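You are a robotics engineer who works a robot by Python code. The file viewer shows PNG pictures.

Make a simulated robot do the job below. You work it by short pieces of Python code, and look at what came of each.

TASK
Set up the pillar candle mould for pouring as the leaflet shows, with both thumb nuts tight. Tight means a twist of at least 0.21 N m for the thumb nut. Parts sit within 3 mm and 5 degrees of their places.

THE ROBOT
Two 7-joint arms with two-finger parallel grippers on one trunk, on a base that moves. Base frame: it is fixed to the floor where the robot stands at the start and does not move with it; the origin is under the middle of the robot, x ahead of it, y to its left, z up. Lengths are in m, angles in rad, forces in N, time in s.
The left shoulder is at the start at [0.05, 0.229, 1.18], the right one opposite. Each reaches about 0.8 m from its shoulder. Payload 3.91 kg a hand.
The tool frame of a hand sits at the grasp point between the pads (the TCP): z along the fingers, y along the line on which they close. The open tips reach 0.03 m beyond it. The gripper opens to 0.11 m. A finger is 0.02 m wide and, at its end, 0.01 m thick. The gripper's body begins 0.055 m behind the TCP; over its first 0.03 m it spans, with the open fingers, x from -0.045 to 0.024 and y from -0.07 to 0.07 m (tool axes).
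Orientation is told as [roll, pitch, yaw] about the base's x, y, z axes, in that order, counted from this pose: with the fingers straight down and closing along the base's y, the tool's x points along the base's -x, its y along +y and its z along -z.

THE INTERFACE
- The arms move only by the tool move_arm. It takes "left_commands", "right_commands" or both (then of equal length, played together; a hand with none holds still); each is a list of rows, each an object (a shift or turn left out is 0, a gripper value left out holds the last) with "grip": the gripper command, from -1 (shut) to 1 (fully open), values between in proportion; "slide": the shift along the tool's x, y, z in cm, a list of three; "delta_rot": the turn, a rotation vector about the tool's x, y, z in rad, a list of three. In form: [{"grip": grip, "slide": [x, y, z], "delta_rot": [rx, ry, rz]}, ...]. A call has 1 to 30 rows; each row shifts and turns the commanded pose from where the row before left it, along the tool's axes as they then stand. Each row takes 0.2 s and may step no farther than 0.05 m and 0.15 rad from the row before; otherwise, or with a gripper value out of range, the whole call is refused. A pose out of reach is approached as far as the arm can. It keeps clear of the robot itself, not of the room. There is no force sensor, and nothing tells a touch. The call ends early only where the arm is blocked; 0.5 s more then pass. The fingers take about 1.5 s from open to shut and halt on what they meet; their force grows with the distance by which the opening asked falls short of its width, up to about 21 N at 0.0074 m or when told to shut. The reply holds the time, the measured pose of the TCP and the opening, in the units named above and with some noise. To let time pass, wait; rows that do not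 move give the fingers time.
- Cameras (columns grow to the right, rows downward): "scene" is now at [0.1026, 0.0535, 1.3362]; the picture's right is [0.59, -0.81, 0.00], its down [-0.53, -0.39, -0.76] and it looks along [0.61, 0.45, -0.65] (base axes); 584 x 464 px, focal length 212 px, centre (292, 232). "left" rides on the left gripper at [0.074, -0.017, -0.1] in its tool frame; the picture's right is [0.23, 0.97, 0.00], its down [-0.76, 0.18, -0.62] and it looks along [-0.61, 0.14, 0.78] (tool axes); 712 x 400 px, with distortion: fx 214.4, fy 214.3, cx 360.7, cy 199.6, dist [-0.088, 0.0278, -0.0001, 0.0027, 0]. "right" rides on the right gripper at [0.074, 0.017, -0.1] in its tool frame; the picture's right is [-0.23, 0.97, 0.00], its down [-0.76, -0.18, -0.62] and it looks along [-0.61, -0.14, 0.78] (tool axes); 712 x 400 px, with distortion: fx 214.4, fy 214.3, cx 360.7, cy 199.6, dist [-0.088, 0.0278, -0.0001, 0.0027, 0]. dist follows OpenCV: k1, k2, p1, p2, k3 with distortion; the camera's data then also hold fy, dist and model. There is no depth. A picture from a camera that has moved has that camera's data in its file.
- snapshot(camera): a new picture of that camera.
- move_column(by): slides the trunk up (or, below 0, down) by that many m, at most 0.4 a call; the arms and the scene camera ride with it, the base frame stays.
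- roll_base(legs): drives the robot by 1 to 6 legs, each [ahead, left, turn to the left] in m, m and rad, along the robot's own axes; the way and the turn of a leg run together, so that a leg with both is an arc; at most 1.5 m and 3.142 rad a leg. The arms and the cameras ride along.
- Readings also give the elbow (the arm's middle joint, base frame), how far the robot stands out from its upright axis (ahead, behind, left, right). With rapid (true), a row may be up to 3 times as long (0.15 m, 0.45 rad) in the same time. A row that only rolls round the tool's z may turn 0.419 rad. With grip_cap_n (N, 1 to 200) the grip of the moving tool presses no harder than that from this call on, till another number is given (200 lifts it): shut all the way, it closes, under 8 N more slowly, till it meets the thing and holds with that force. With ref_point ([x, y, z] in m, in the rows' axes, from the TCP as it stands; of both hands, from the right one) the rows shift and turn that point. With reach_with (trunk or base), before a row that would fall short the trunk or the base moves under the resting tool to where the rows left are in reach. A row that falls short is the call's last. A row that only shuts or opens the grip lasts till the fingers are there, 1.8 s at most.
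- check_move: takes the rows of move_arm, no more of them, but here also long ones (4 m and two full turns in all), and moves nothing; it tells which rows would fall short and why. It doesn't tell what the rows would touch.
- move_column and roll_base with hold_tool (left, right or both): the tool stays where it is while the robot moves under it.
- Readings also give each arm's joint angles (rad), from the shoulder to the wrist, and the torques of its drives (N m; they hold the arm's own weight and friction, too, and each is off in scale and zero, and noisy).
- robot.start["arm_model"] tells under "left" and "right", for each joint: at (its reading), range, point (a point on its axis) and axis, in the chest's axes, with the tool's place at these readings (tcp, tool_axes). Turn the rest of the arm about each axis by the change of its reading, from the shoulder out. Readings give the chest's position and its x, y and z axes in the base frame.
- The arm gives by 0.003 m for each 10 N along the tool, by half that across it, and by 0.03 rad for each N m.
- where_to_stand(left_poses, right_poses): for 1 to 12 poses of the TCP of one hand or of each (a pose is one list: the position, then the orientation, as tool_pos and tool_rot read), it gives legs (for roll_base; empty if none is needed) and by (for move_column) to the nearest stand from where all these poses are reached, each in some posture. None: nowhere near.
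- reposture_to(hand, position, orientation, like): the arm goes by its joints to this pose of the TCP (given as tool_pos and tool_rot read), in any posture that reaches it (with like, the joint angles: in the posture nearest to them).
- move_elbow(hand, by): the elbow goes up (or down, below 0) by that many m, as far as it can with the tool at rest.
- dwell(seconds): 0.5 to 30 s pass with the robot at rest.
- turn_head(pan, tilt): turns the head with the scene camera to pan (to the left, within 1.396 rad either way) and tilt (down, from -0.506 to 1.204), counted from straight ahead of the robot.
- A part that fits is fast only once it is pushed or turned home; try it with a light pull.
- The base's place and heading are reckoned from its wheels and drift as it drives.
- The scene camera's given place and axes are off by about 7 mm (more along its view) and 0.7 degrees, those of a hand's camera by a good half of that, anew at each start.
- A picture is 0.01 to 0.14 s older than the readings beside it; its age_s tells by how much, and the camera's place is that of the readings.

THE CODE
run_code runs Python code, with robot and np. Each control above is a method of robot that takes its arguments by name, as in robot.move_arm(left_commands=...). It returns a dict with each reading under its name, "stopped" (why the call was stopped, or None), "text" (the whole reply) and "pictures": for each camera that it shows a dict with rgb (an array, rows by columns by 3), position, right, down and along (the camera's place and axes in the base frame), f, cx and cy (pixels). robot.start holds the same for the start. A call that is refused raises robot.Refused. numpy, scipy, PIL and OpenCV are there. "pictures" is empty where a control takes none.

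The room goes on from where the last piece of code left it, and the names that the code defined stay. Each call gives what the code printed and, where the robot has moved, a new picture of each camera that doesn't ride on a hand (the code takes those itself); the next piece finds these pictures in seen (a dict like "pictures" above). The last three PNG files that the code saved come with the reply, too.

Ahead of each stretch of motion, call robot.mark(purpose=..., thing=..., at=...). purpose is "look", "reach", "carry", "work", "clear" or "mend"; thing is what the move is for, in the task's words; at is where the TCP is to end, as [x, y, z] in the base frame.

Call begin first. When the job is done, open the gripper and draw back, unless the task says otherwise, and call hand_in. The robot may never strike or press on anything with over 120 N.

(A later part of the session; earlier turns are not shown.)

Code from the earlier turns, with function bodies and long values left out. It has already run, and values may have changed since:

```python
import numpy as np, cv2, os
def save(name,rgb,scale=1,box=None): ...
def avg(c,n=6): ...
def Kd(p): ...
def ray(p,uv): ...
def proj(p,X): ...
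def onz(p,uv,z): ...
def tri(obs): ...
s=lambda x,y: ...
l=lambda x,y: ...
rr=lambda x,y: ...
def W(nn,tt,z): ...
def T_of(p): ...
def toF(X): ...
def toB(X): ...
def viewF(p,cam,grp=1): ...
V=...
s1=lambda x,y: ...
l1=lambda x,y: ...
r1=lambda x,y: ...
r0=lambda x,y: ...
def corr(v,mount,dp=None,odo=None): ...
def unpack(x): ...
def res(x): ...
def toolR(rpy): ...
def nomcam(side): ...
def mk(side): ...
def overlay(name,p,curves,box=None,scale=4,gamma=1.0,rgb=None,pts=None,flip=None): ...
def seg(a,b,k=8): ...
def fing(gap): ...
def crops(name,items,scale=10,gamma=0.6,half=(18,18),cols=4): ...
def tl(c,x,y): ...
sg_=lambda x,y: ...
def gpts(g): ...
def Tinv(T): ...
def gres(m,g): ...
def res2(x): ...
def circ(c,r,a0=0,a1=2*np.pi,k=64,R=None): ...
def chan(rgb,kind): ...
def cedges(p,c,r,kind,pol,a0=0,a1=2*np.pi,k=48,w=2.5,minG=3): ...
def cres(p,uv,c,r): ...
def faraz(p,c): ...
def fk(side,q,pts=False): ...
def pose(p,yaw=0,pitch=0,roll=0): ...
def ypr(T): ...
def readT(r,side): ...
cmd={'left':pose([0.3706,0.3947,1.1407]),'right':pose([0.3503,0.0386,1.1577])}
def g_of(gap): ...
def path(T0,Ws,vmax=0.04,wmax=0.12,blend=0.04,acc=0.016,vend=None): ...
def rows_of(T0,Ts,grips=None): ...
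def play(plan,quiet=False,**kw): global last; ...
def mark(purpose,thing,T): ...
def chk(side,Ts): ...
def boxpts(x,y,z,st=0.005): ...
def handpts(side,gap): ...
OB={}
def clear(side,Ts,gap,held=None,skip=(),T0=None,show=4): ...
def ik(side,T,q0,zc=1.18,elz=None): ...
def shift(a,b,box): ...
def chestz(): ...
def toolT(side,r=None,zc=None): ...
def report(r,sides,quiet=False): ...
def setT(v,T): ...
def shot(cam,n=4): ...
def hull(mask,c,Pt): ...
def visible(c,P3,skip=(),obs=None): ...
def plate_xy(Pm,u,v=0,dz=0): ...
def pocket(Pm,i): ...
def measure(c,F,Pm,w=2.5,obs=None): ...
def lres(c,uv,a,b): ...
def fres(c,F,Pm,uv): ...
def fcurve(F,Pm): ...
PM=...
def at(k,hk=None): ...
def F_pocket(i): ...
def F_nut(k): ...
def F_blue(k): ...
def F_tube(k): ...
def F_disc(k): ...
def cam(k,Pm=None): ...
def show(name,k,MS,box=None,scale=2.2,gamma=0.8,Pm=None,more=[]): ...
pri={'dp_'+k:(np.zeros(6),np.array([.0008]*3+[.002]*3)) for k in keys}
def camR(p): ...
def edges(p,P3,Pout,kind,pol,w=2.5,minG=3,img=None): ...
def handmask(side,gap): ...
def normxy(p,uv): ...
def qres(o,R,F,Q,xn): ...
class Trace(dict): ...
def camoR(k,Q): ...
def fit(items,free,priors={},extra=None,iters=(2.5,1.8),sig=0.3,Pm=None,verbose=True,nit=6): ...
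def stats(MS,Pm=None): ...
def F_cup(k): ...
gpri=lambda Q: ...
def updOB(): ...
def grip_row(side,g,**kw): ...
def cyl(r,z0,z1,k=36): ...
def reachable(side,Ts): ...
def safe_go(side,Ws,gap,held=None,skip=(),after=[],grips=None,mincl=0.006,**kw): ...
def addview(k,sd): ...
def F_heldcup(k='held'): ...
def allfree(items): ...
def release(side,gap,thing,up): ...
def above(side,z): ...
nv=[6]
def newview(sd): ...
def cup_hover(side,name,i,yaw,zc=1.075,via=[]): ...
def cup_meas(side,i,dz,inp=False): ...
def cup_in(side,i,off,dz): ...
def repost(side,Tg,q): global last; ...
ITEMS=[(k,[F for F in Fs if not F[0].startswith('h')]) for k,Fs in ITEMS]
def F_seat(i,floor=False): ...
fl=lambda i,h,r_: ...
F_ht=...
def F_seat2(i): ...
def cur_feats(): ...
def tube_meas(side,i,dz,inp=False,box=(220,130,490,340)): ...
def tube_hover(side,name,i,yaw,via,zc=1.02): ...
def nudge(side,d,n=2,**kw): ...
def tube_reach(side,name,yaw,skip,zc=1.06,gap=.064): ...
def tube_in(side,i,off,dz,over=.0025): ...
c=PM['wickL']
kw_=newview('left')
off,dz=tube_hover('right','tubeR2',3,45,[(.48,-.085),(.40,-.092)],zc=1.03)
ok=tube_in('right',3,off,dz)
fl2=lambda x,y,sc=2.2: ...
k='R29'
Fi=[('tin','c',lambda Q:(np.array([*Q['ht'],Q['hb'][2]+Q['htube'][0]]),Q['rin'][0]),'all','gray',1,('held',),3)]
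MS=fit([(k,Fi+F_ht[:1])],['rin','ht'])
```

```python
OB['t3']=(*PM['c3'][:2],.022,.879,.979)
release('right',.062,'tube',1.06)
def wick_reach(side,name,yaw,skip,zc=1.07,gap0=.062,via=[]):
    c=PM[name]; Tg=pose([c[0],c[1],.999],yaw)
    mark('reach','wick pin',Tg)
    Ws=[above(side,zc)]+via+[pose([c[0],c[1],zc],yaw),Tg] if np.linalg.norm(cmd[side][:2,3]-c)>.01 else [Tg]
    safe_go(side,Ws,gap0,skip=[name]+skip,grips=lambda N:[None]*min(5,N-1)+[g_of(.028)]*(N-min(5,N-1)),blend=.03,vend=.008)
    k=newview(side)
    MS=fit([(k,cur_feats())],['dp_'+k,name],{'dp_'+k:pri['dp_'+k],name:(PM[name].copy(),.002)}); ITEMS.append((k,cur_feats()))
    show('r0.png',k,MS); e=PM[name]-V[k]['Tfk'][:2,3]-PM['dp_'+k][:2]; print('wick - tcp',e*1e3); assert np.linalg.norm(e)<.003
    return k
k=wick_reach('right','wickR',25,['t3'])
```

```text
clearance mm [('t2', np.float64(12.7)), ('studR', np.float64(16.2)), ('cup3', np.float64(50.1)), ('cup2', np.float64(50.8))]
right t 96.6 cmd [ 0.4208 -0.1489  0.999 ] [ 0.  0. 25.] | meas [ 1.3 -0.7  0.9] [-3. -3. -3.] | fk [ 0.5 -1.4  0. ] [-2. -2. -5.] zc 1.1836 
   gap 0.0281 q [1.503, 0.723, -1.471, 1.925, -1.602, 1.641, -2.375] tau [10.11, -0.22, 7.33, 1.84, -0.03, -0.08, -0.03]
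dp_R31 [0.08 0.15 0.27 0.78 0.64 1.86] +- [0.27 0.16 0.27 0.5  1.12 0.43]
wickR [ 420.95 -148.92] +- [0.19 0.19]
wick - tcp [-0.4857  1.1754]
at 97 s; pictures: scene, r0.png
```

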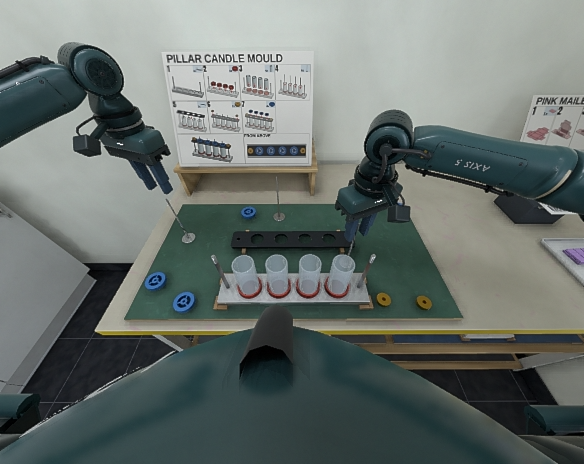

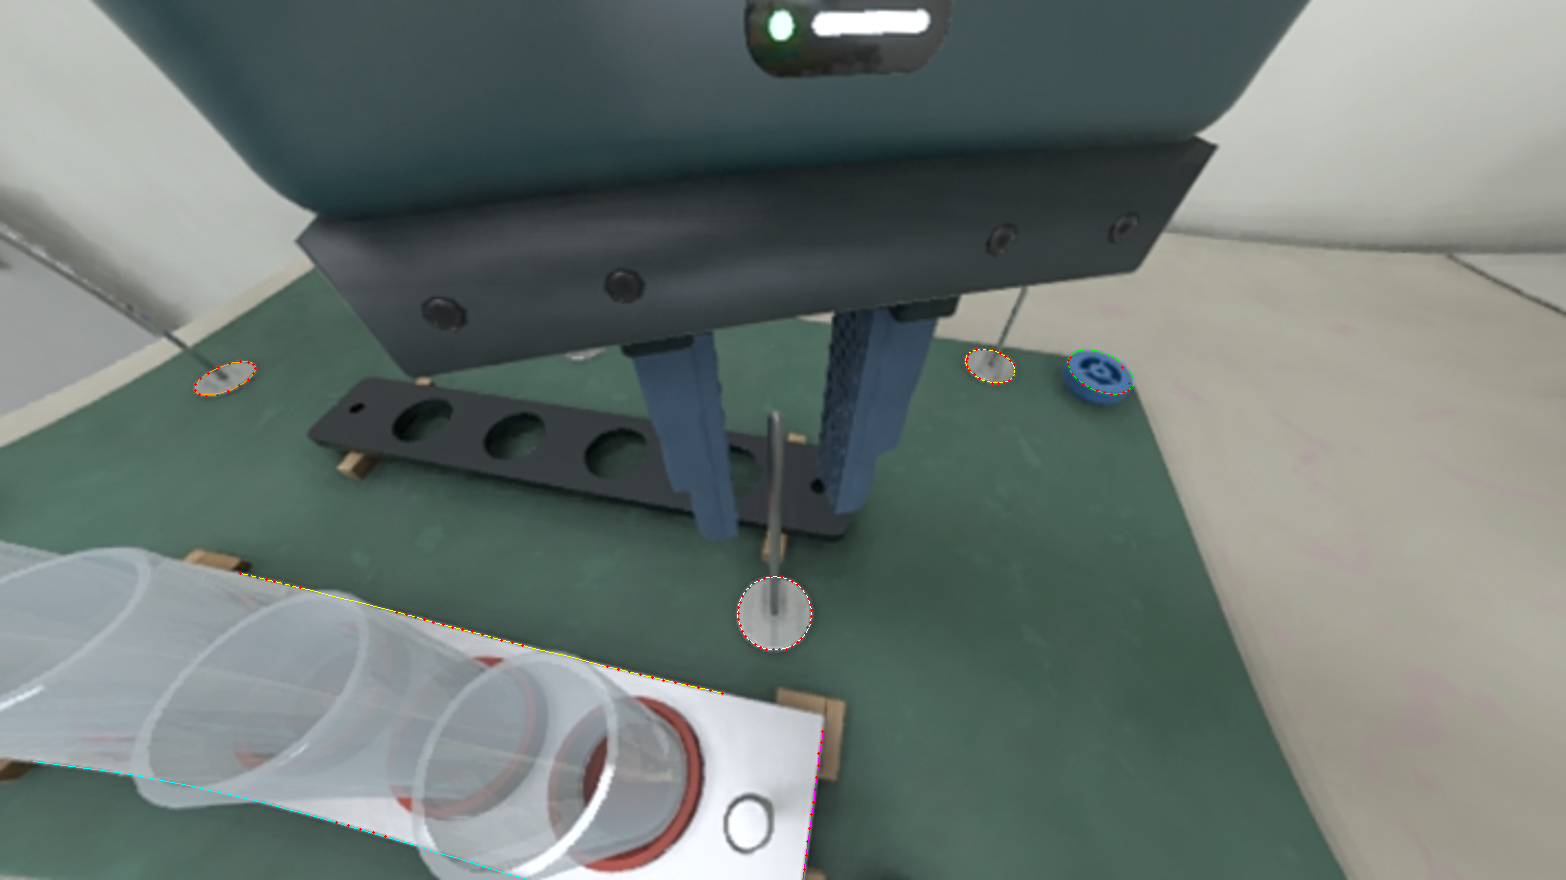

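```python
for i in range(4): PM['t%d'%i]=PM['c%d'%i][:2].copy()
PM['ztt']=np.array([.9785]); PM['hd']=np.zeros(3)
def F_top(i):
    k='t%d'%i; sk=(k,'w%d'%i); cc=lambda Q:np.array([*Q[k],Q['ztt'][0]])
    return [(k+'o','c',lambda Q:(cc(Q),Q['rtube'][0]),'far','gray',-1,sk,5),(k+'i','c',lambda Q:(cc(Q),Q['rin'][0]),'all','gray',1,sk,3)]
F_hd=[('hd','c',lambda Q:(Q['hd'],Q['rdisc'][0]),'all','gray',0,('held',),3)]
def wick_grip(side,name):
    k=side[0].upper()+str(nv[0]); e=PM[name]-V[k]['Tfk'][:2,3]-PM['dp_'+k][:2]
    T=cmd[side].copy(); Ts=[];gs=[]
    if abs(e@T[:2,1])>.0007: T[:2,3]+=e; Ts=[T.copy()];gs=[g_of(.02)]
    r=play({side:(Ts+[T],gs+[-1])}); assert .0005<r[side+'_finger_gap']<.006
    return toolT(side)[2,3]-PM['zmat'][0]
def wick_hover(side,name,i,yaw,dz,via=[]):
    del OB[name]; p=PM['t%d'%i]; zc=.979+dz+.010
    mark('carry','wick pin',pose([p[0],p[1],.8793+dz]))
    held=np.vstack([cyl(.018,dz-.002,dz),cyl(.002,0,dz,4)])
    safe_go(side,[above(side,zc+.004)]+[pose([*v,zc+.004],yaw) for v in via]+[pose([p[0],p[1],zc],yaw)],.004,held,blend=.035,vend=.008)
def wick_meas(side,i,dz):
    k=newview(side); T=V[k]['Tfk']; PM['hd']=T[:3,3]+T[:3,2]*(dz-.0015); V[k]['OB']['held']=(*PM['hd'][:2],.018,PM['hd'][2]-.002,PM['hd'][2])
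    Fs=cur_feats()+F_hd+sum([F_top(j) for j in range(4)],[])
    pr={'dp_'+k:pri['dp_'+k],'hd':(PM['hd'].copy(),np.array([.003,.003,.0003]))}
    for j in range(4): pr['t%d'%j]=(PM['t%d'%j].copy(),.0005)
    MS=fit([(k,Fs)],list(pr),pr,iters=(2.2,1.5))
    off=np.array([*PM['t%d'%i],.8793+.0015])-PM['hd']; print('offset mm',off*1e3); show('r.png',k,MS,(250,190,460,350),7,0.9); return off
dz=wick_grip('right','wickR')
wick_hover('right','wickR',2,25,dz,via=[(.40,-.065)])
off=wick_meas('right',2,dz)
overlay('r1.png',cam('R%d'%nv[0]),[],(300,230,410,330),10)
```

```text
right t 97.5 cmd [ 0.4203 -0.1477  0.999 ] [ 0.  0. 25.] | meas [ 1.6 -1.  -0.9] [-3. -3. -3.] | fk [ 0.7 -1.   0. ] [-2. -2. -4.] zc 1.1836 
   gap 0.0032 q [1.503, 0.719, -1.471, 1.925, -1.602, 1.641, -2.372] tau [10.4, -0.68, 7.27, 1.57, -0.04, -0.04, 0.01]
clearance mm [('t2', np.float64(10.0)), ('t3', np.float64(24.9)), ('t1', np.float64(27.8)), ('cup3', np.float64(42.4))]
right t 100.0 cmd [ 0.3406 -0.0442  1.1268] [ 0.  0. 25.] | meas [-0.2 -1.   0.3] [-3. -3. -3.] | fk [ 0.9 -0.1  0.6] [ 1. -3. -2.] zc 1.1829 
   gap 0.0032 q [1.874, 0.426, -1.436, 1.963, -1.216, 1.698, -1.997] tau [9.31, -0.06, 7.0, -0.59, 0.02, 0.02, -0.05]
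dp_R32 [-0.36 -0.29 -0.46 -0.52 -0.9  -0.25] +- [0.27 0.3  0.15 0.59 0.75 0.31]
hd [341.2  -45.13 991.08] +- [0.22 0.26 0.29]
t0 [339.42  87.62] +- [0.18 0.21]
t1 [340.84  21.88] +- [0.17 0.21]
t2 [340.59 -44.24] +- [0.5 0.5]
t3 [ 341.07 -109.32] +- [0.17 0.18]
offset mm [  -0.6129    0.8936 -110.2787]
at 100 s; pictures: scene, r.png, r1.png
```

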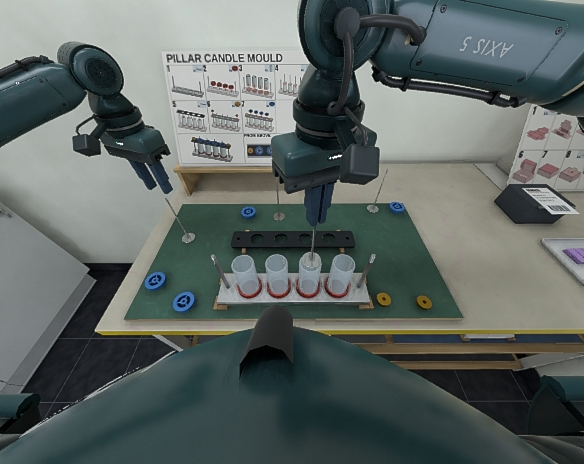

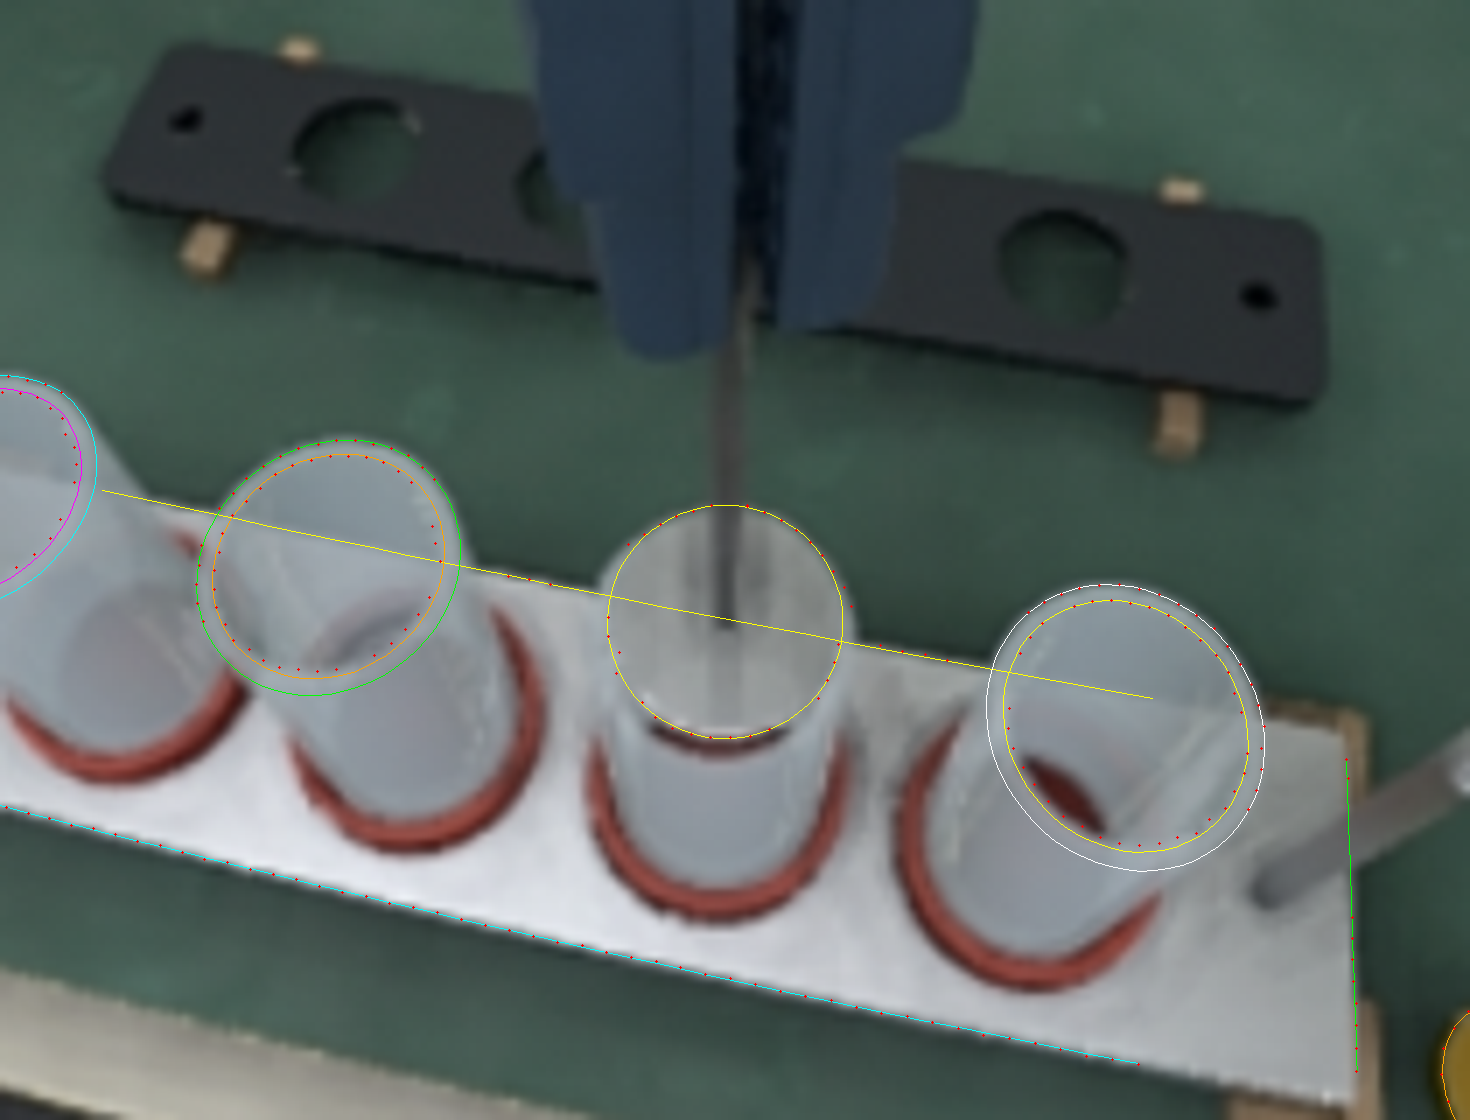

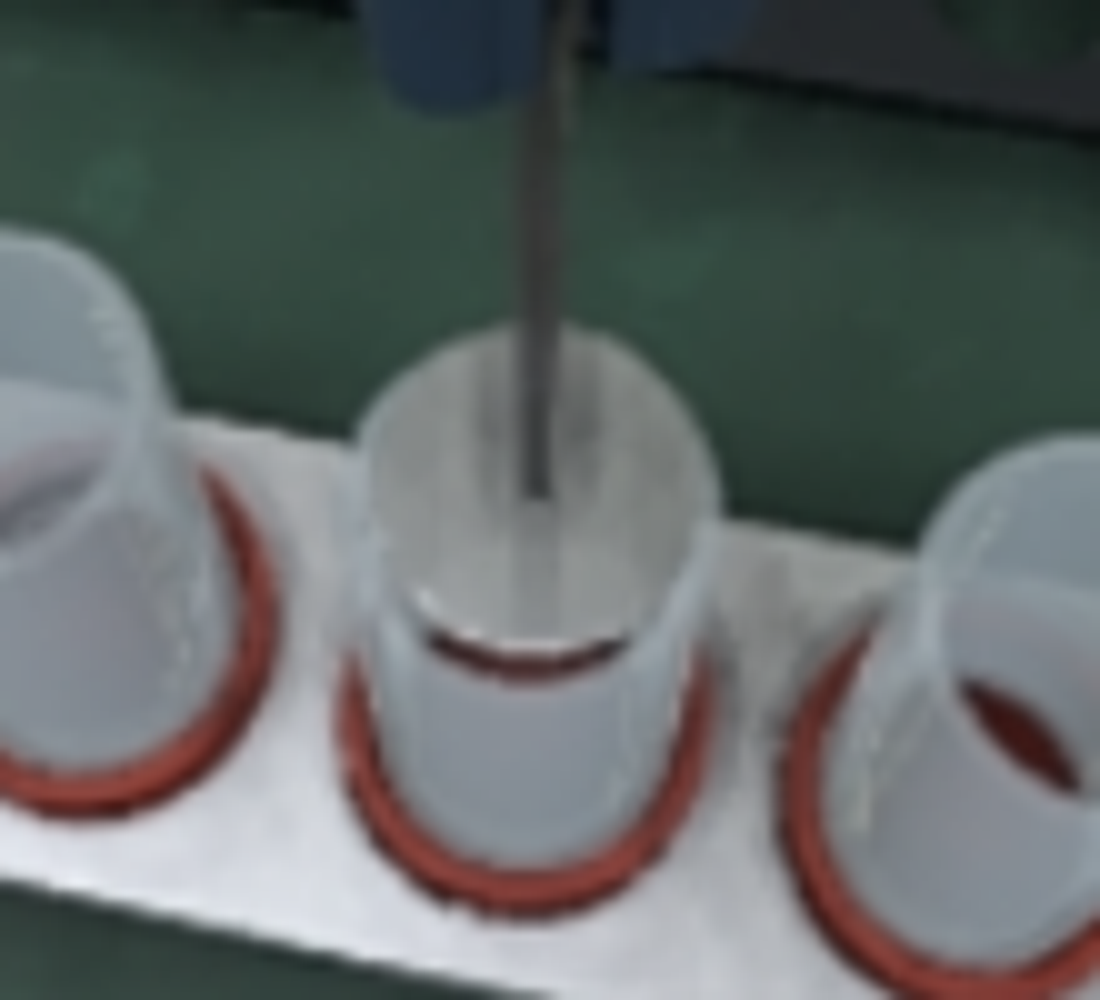

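```python
def wick_enter(side,i,off):
    k0=side[0].upper()+str(nv[0])
    T1=cmd[side].copy(); T1[:3,3]+=[off[0],off[1],-.006]; T2=T1.copy(); T2[2,3]-=.014
    play({side:(path(cmd[side],[T1,T2],vmax=.006,acc=.005,vend=.005,blend=.002),None)})
    k=newview(side); uv=np.round(proj(cam(k0),PM['hd'])).astype(int)
    sh=shift(V[k0]['rgb'],V[k]['rgb'],(uv[0]-7,uv[1]-7,uv[0]+8,uv[1]+14)); print('disc shift px',sh)
    overlay('r1.png',cam(k),[],(300,215,410,330),8); return sh
off2=off+[.00015,.0002,0]; zt=cmd['right'][2,3]+off[2]
sh=wick_enter('right',2,off2)
```

```text
right t 101.0 cmd [ 0.3401 -0.0431  1.1068] [ 0.  0. 25.] | meas [ 0.8 -1.4 -0.4] [-3. -3. -3.] | fk [ 0.3 -0.5  0.3] [-1. -3. -2.] zc 1.1806 
   gap 0.0032 q [1.859, 0.429, -1.475, 1.99, -1.246, 1.658, -1.988] tau [9.65, -0.26, 7.0, -0.03, -0.08, -0.08, 0.03]
disc shift px [ 0.01 -0.03]
at 101 s; pictures: scene, r1.png
```

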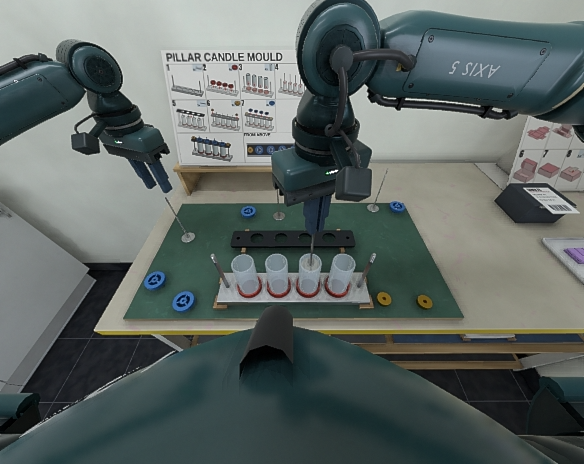

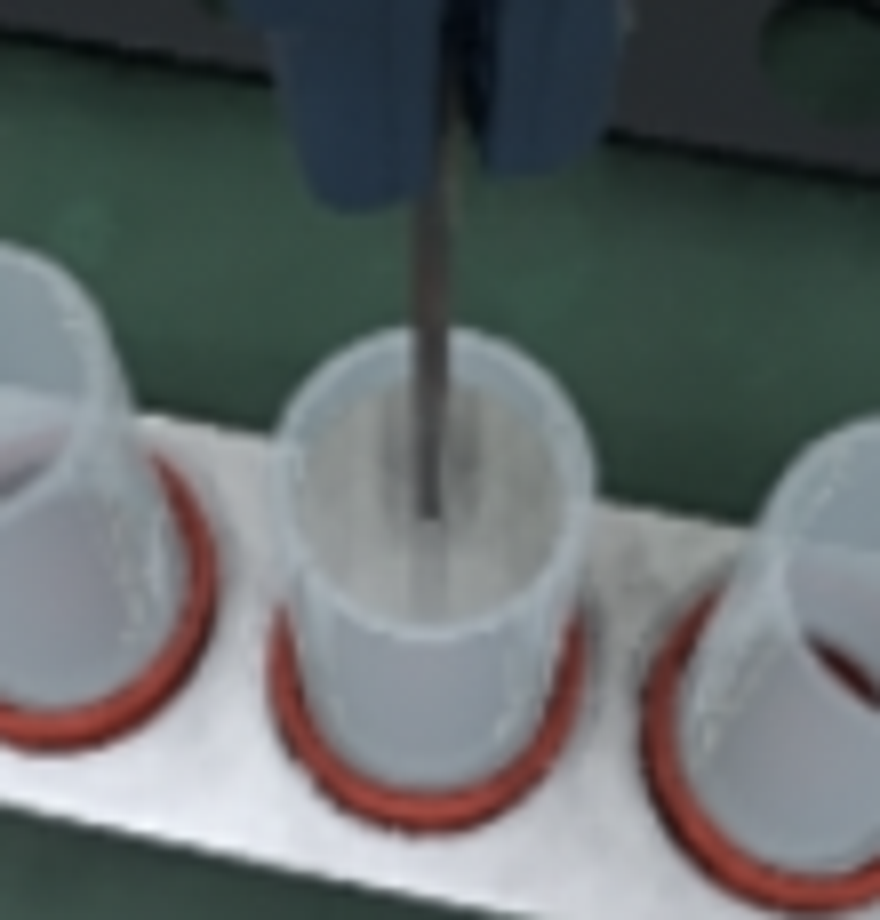

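```python
def wick_down(side,i,zt):
    play({side:(path(cmd[side],[above(side,zt-.001)],vmax=.016,acc=.006,vend=.004),None)})
    k=newview(side); print('TCP z',toolT(side)[2,3]); overlay('r1.png',cam(k),[circ([*PM['t%d'%i],PM['ztt'][0]],.022)],(270,150,450,330),6)
wick_down('right',2,zt); print('disc bottom z',toolT('right')[2,3]-dz)
```

```text
right t 102.9 cmd [ 0.3401 -0.0431  1.0155] [ 0.  0. 25.] | meas [ 1.2 -0.4  0.7] [-3. -3. -3.] | fk [ 0.9 -0.7  1.4] [-1. -3. -4.] zc 1.1803 
   gap 0.0032 q [1.712, 0.436, -1.621, 2.061, -1.456, 1.52, -1.955] tau [8.67, -0.91, 6.09, 0.86, 0.09, -0.03, -0.03]
TCP z 1.0168670501619452
disc bottom z 0.8790782677432685
at 103 s; pictures: scene, r1.png
```

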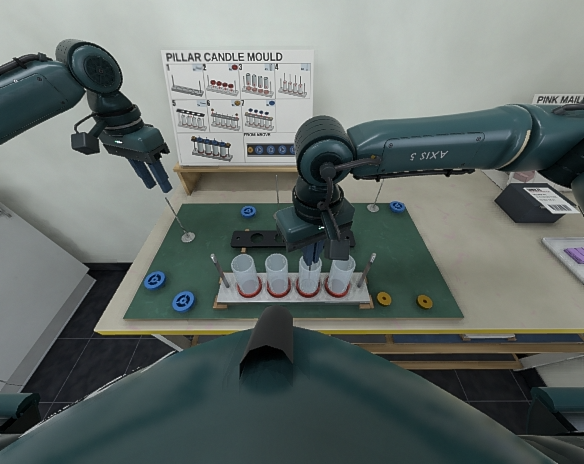

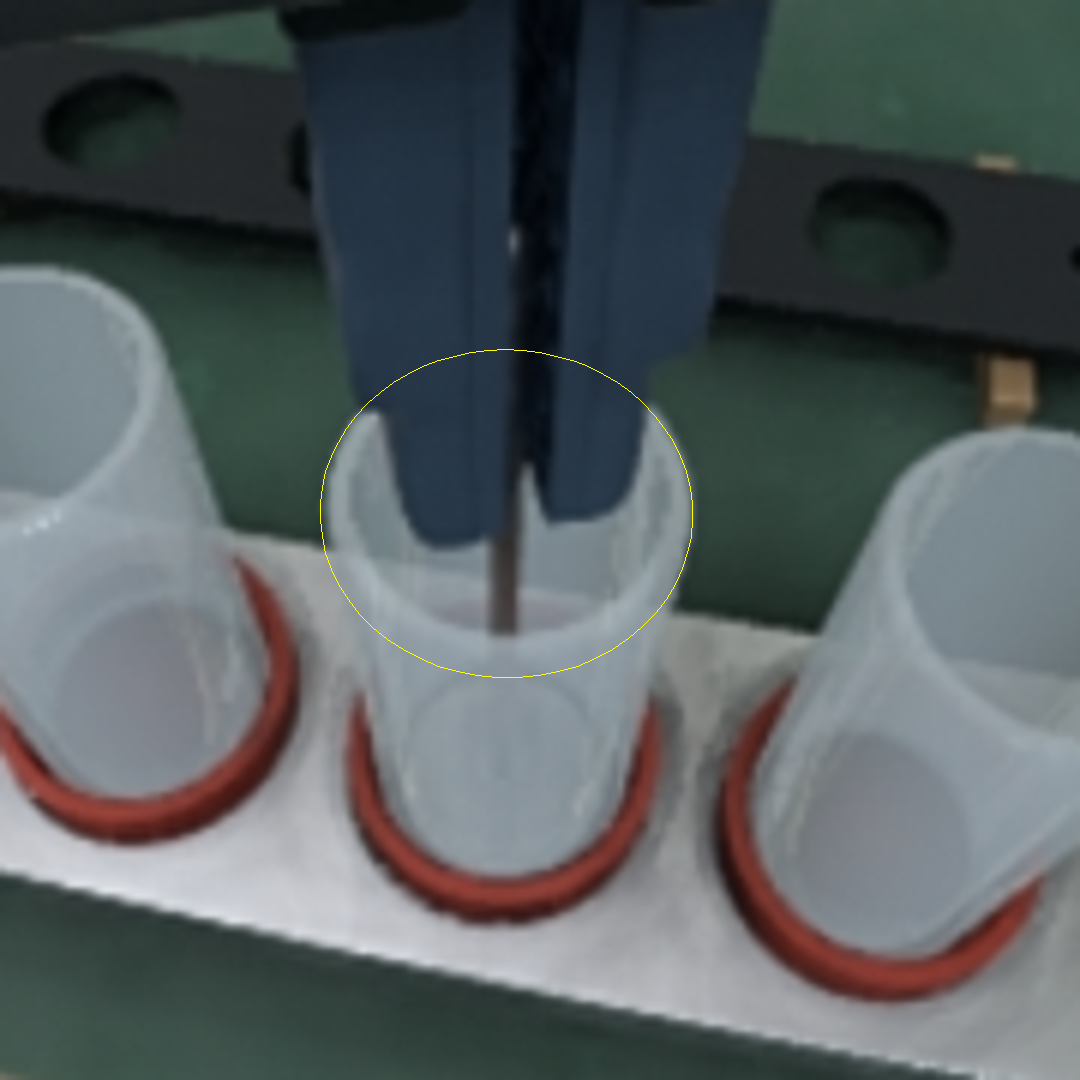

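```python
OB['w2']=(*PM['t2'],.002,.88,1.027)
release('right',.028,'wick pin',1.08)
k=wick_reach('right','wickR2',-15,['w2'],zc=1.075,gap0=.028,via=[pose([.41,-.09,1.085],15)])
dz=wick_grip('right','wickR2')
def wick_hover(side,name,i,yaw,dz,via=[],lift=.05):
    del OB[name]; p=PM['t%d'%i]; zc=.979+dz+.010
    mark('carry','wick pin',pose([p[0],p[1],.8793+dz]))
    held=np.vstack([cyl(.018,dz-.002,dz),cyl(.002,0,dz,4)])
    safe_go(side,[above(side,cmd[side][2,3]+lift)]+[pose([*v,zc+.004],yaw) for v in via]+[pose([p[0],p[1],zc],yaw)],.004,held,blend=.035,vend=.008)
wick_hover('right','wickR2',3,20,dz,via=[(.42,-.125)])
off=wick_meas('right',3,dz)
```

```text
clearance mm [('t2', np.float64(11.6)), ('t1', np.float64(20.1)), ('t3', np.float64(21.8)), ('t0', np.float64(83.4))]
right t 107.0 cmd [ 0.6268 -0.2692  0.999 ] [  0.   0. -15.] | meas [ 0.4 -1.4 -0.3] [1. 2. 3.] | fk [ 0.2 -0.9 -0.5] [-0.  2.  4.] zc 1.1839 
   gap 0.0279 q [1.6, 0.445, -1.628, 0.77, -1.52, 1.56, -2.56] tau [14.5, -0.36, 5.48, 1.38, -0.09, -0.11, 0.02]
dp_R35 [-0.2   0.4  -0.29  0.73  0.41  0.03] +- [0.45 0.49 0.61 1.71 1.75 1.93]
wickR2 [ 626.94 -269.38] +- [0.28 0.31]
wick - tcp [0.0872 0.3052]
right t 107.8 cmd [ 0.6268 -0.2692  0.999 ] [  0.   0. -15.] | meas [ 0.2 -1.5 -0.5] [1. 2. 3.] | fk [ 0.2 -0.9 -0.5] [-0.  2.  4.] zc 1.1839 
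   gap 0.0029 q [1.6, 0.445, -1.628, 0.77, -1.52, 1.56, -2.56] tau [15.12, -1.11, 5.54, 1.13, -0.02, -0.03, 0.02]
clearance mm [('t3', np.float64(10.0)), ('t2', np.float64(27.0)), ('studR', np.float64(28.4)), ('blue4', np.float64(32.6))]
right t 110.7 cmd [ 0.3411 -0.1093  1.1262] [ 0.  0. 20.] | meas [-0.1 -0.9 -0.3] [-0. -2. -0.] | fk [ 0.4 -0.7  0. ] [-2. -2.  1.] zc 1.1825 
   gap 0.0029 q [1.908, 0.649, -1.47, 2.077, -1.187, 1.702, -2.025] tau [8.71, -1.64, 6.38, -0.68, -0.12, -0.11, -0.02]
dp_R36 [-0.65  0.36 -0.01  1.04 -1.78 -1.94] +- [0.28 0.29 0.19 0.6  0.79 0.32]
hd [ 342.05 -109.95  990.55] +- [0.23 0.25 0.29]
t0 [339.41  87.57] +- [0.18 0.21]
t1 [340.8   21.84] +- [0.18 0.21]
t2 [340.98 -44.48] +- [0.18 0.21]
t3 [ 341.74 -109.6 ] +- [0.19 0.43]
offset mm [  -0.3132    0.3574 -109.7545]
at 111 s; pictures: scene, r0.png, r.png
```

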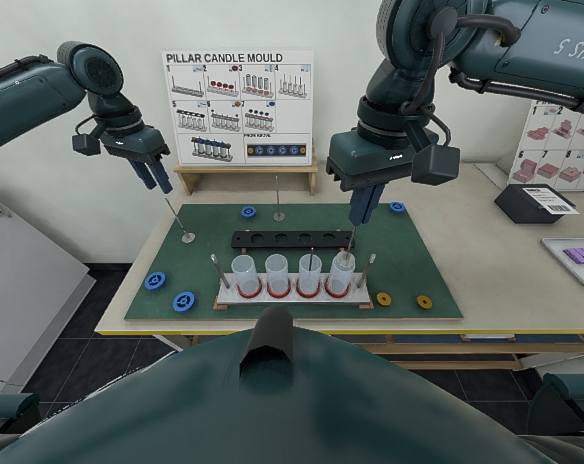

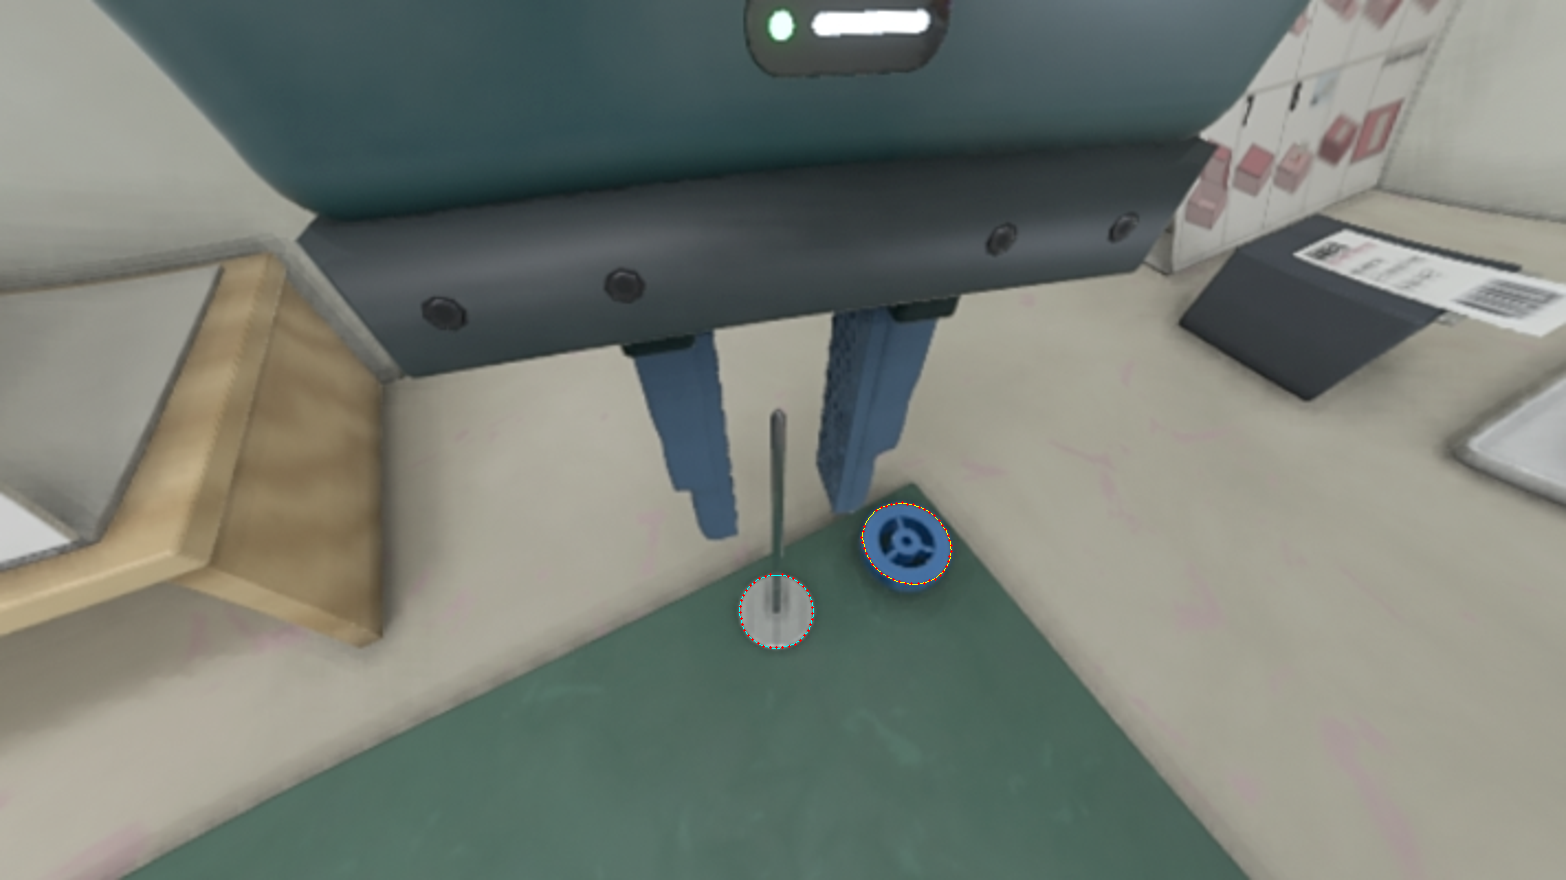

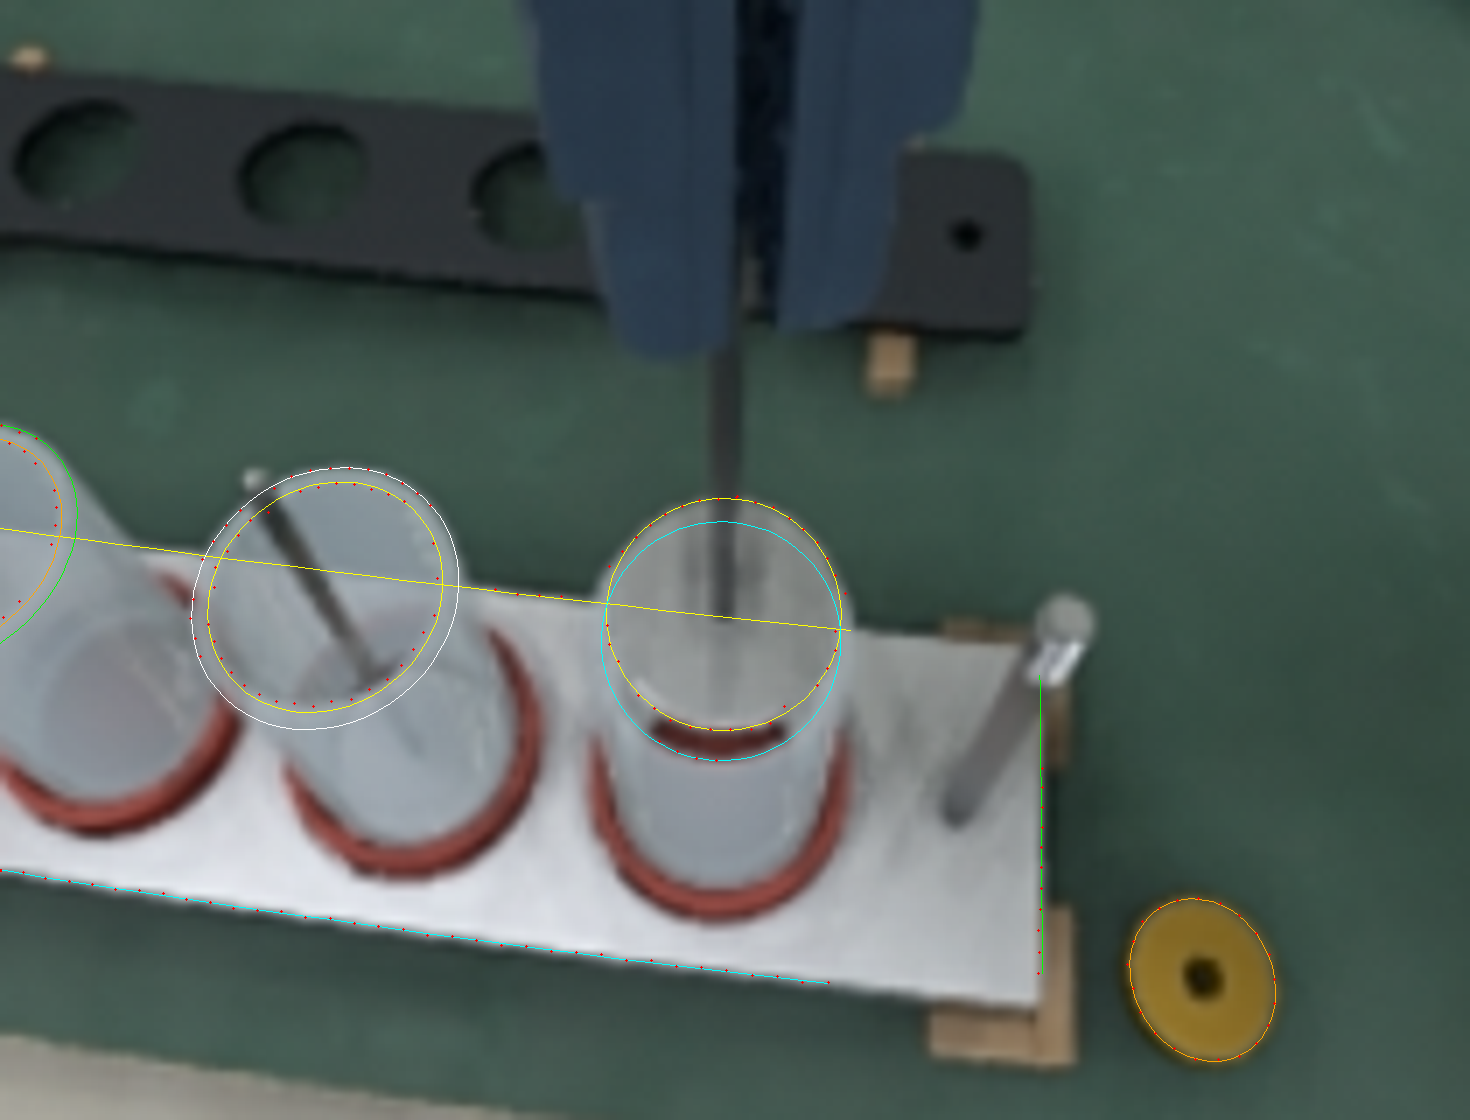

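```python
PM['t3']=np.array([.3412,-.1094]); off[:2]=PM['t3']-PM['hd'][:2]; zt=cmd['right'][2,3]+off[2]
sh=wick_enter('right',3,off); os.replace('r1.png','r0.png'); assert np.abs(sh).max()<.4
wick_down('right',3,zt); print('disc bottom z',toolT('right')[2,3]-dz)
```

```text
right t 111.8 cmd [ 0.3402 -0.1088  1.1062] [ 0.  0. 20.] | meas [ 1.4 -1.3 -1.1] [-3. -0. -2.] | fk [ 0.9 -1.  -0.4] [-0. -3. -1.] zc 1.1823 
   gap 0.0029 q [1.869, 0.656, -1.492, 2.108, -1.236, 1.67, -2.012] tau [8.91, -0.8, 6.65, -0.09, -0.05, -0.08, 0.0]
disc shift px [-0.03 -0.02]
right t 113.8 cmd [ 0.3402 -0.1088  1.0155] [ 0.  0. 20.] | meas [ 2.6 -1.7  1.6] [ 1. -4. -0.] | fk [ 0.7 -0.7  0.7] [ 1. -2. -1.] zc 1.1786 
   gap 0.0029 q [1.723, 0.668, -1.632, 2.18, -1.456, 1.529, -1.984] tau [7.87, -1.51, 5.74, 0.55, -0.01, -0.04, 0.07]
TCP z 1.0161952770782636
disc bottom z 0.8789512314581456
at 114 s; pictures: scene, r0.png, r1.png
```

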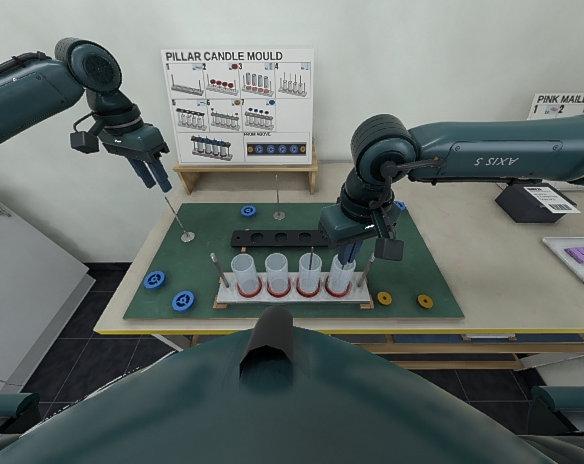

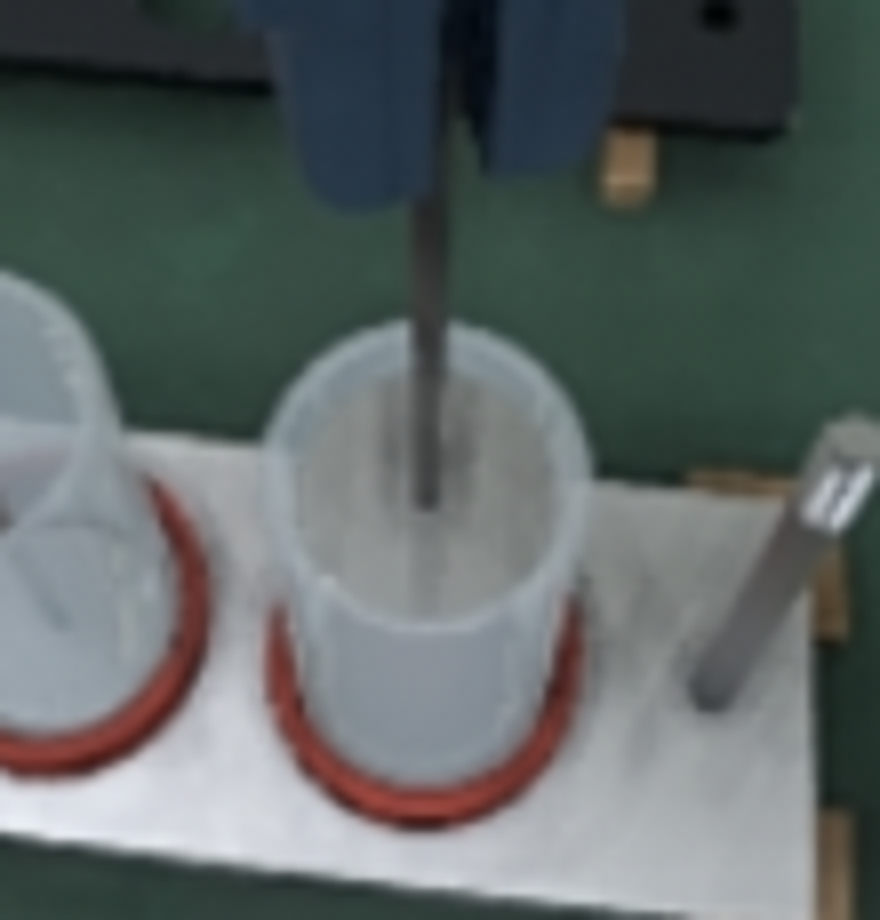

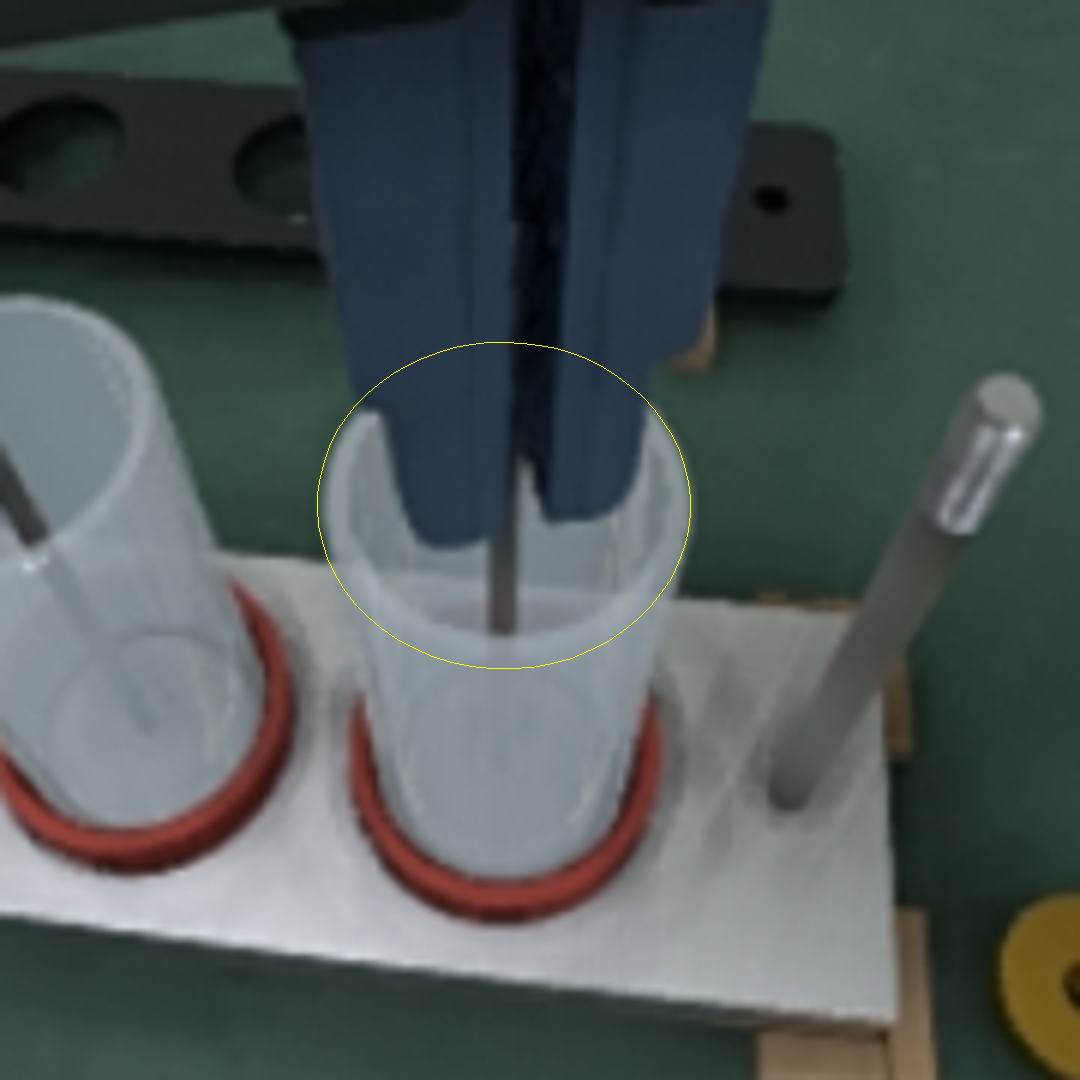

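```python
OB['w3']=(*PM['t3'],.002,.88,1.027)
release('right',.028,'wick pin',1.08)
c=PM['nutB']; mark('reach','thumb nut',pose([c[0],c[1],.895]))
safe_go('right',[above('right',1.085),pose([c[0],c[1],1.085],15),pose([c[0],c[1],1.04],15)],.03,skip=['w3'],grips=lambda N:[None]*6+[g_of(.05)]*(N-6),blend=.035,vend=.012)
kn=newview('right'); MS=fit([(kn,cur_feats())],['dp_'+kn],{'dp_'+kn:pri['dp_'+kn]}); ITEMS.append((kn,cur_feats())); show('r1.png',kn,MS)
k=wick_reach('left','wickL',-20,[],gap0=.035)
dz=wick_grip('left','wickL')
wick_hover('left','wickL',0,-20,dz,via=[(.41,.115)])
off=wick_meas('left',0,dz)
```

```text
clearance mm [('t3', np.float64(11.5)), ('t2', np.float64(19.1)), ('studR', np.float64(20.9)), ('w2', np.float64(31.5))]
right t 117.1 cmd [ 0.308  -0.2999  1.04  ] [ 0.  0. 15.] | meas [ 1.2  0.3 -1.2] [-1.  1.  5.] | fk [ 1.  -0.3 -1.2] [-0.  1.  3.] zc 1.1784 
   gap 0.0499 q [1.751, 1.391, -1.559, 2.342, -1.415, 1.684, -2.447] tau [5.1, -1.62, 6.27, 1.0, 0.01, -0.04, 0.06]
dp_R39 [ 0.11  0.39 -0.72 -0.85 -0.07  0.09] +- [0.4  0.22 0.46 0.84 1.52 0.49]
clearance mm [('blue2', np.float64(143.5)), ('studL', np.float64(165.4)), ('blue3', np.float64(167.2)), ('blue1', np.float64(181.3))]
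left t 118.5 cmd [0.5032 0.2902 0.999 ] [  0.   0. -20.] | meas [ 0.4 -0.1 -0.5] [-3.  4. -3.] | fk [ 0.1  0.4 -0.6] [-3.  5. -2.] zc 1.1805 
   gap 0.0279 q [1.511, 0.906, -1.461, 1.567, 1.539, -1.635, 0.307] tau [12.24, 0.22, 5.67, 0.88, 0.21, -0.07, -0.09]
dp_L40 [-0.   -0.05  0.49 -1.5  -0.05 -1.02] +- [0.46 0.26 0.32 0.73 1.61 1.02]
wickL [503.13 289.86] +- [0.32 0.3 ]
wick - tcp [-0.1538 -0.7162]
left t 119.5 cmd [0.503  0.2895 0.999 ] [  0.   0. -20.] | meas [1.  0.8 0.3] [-3.  4. -3.] | fk [ 0.2 -0.2 -0.6] [-2.  4. -4.] zc 1.1805 
   gap 0.0032 q [1.511, 0.904, -1.461, 1.569, 1.538, -1.635, 0.309] tau [12.06, -0.61, 5.68, 1.12, 0.2, -0.06, -0.06]
clearance mm [('t0', np.float64(10.0)), ('studL', np.float64(25.1)), ('t1', np.float64(27.8)), ('t2', np.float64(92.4))]
left t 122.1 cmd [0.3394 0.0876 1.1261] [  0.   0. -20.] | meas [-0.1 -0.1  0.1] [ 1. -0. -3.] | fk [-0.1 -0.4 -0.7] [ 0. -1. -3.] zc 1.1822 
   gap 0.0029 q [1.826, 0.579, -1.381, 2.058, 1.918, -1.754, 1.18] tau [10.04, -0.99, 4.77, -1.28, 0.26, -0.04, -0.15]
dp_L41 [ 0.08  0.09  0.13 -0.31 -1.49  0.54] +- [0.47 0.34 0.2  0.72 1.35 0.4 ]
hd [339.59  86.99 989.86] +- [0.26 0.27 0.3 ]
t0 [339.41  87.57] +- [0.5 0.5]
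t1 [340.98  22.48] +- [0.2  0.22]
t2 [341.27 -43.93] +- [0.2  0.22]
t3 [ 341.3  -109.12] +- [0.21 0.23]
offset mm [  -0.1863    0.5846 -109.0557]
at 122 s; pictures: scene, r1.png, r0.png, r.png
```

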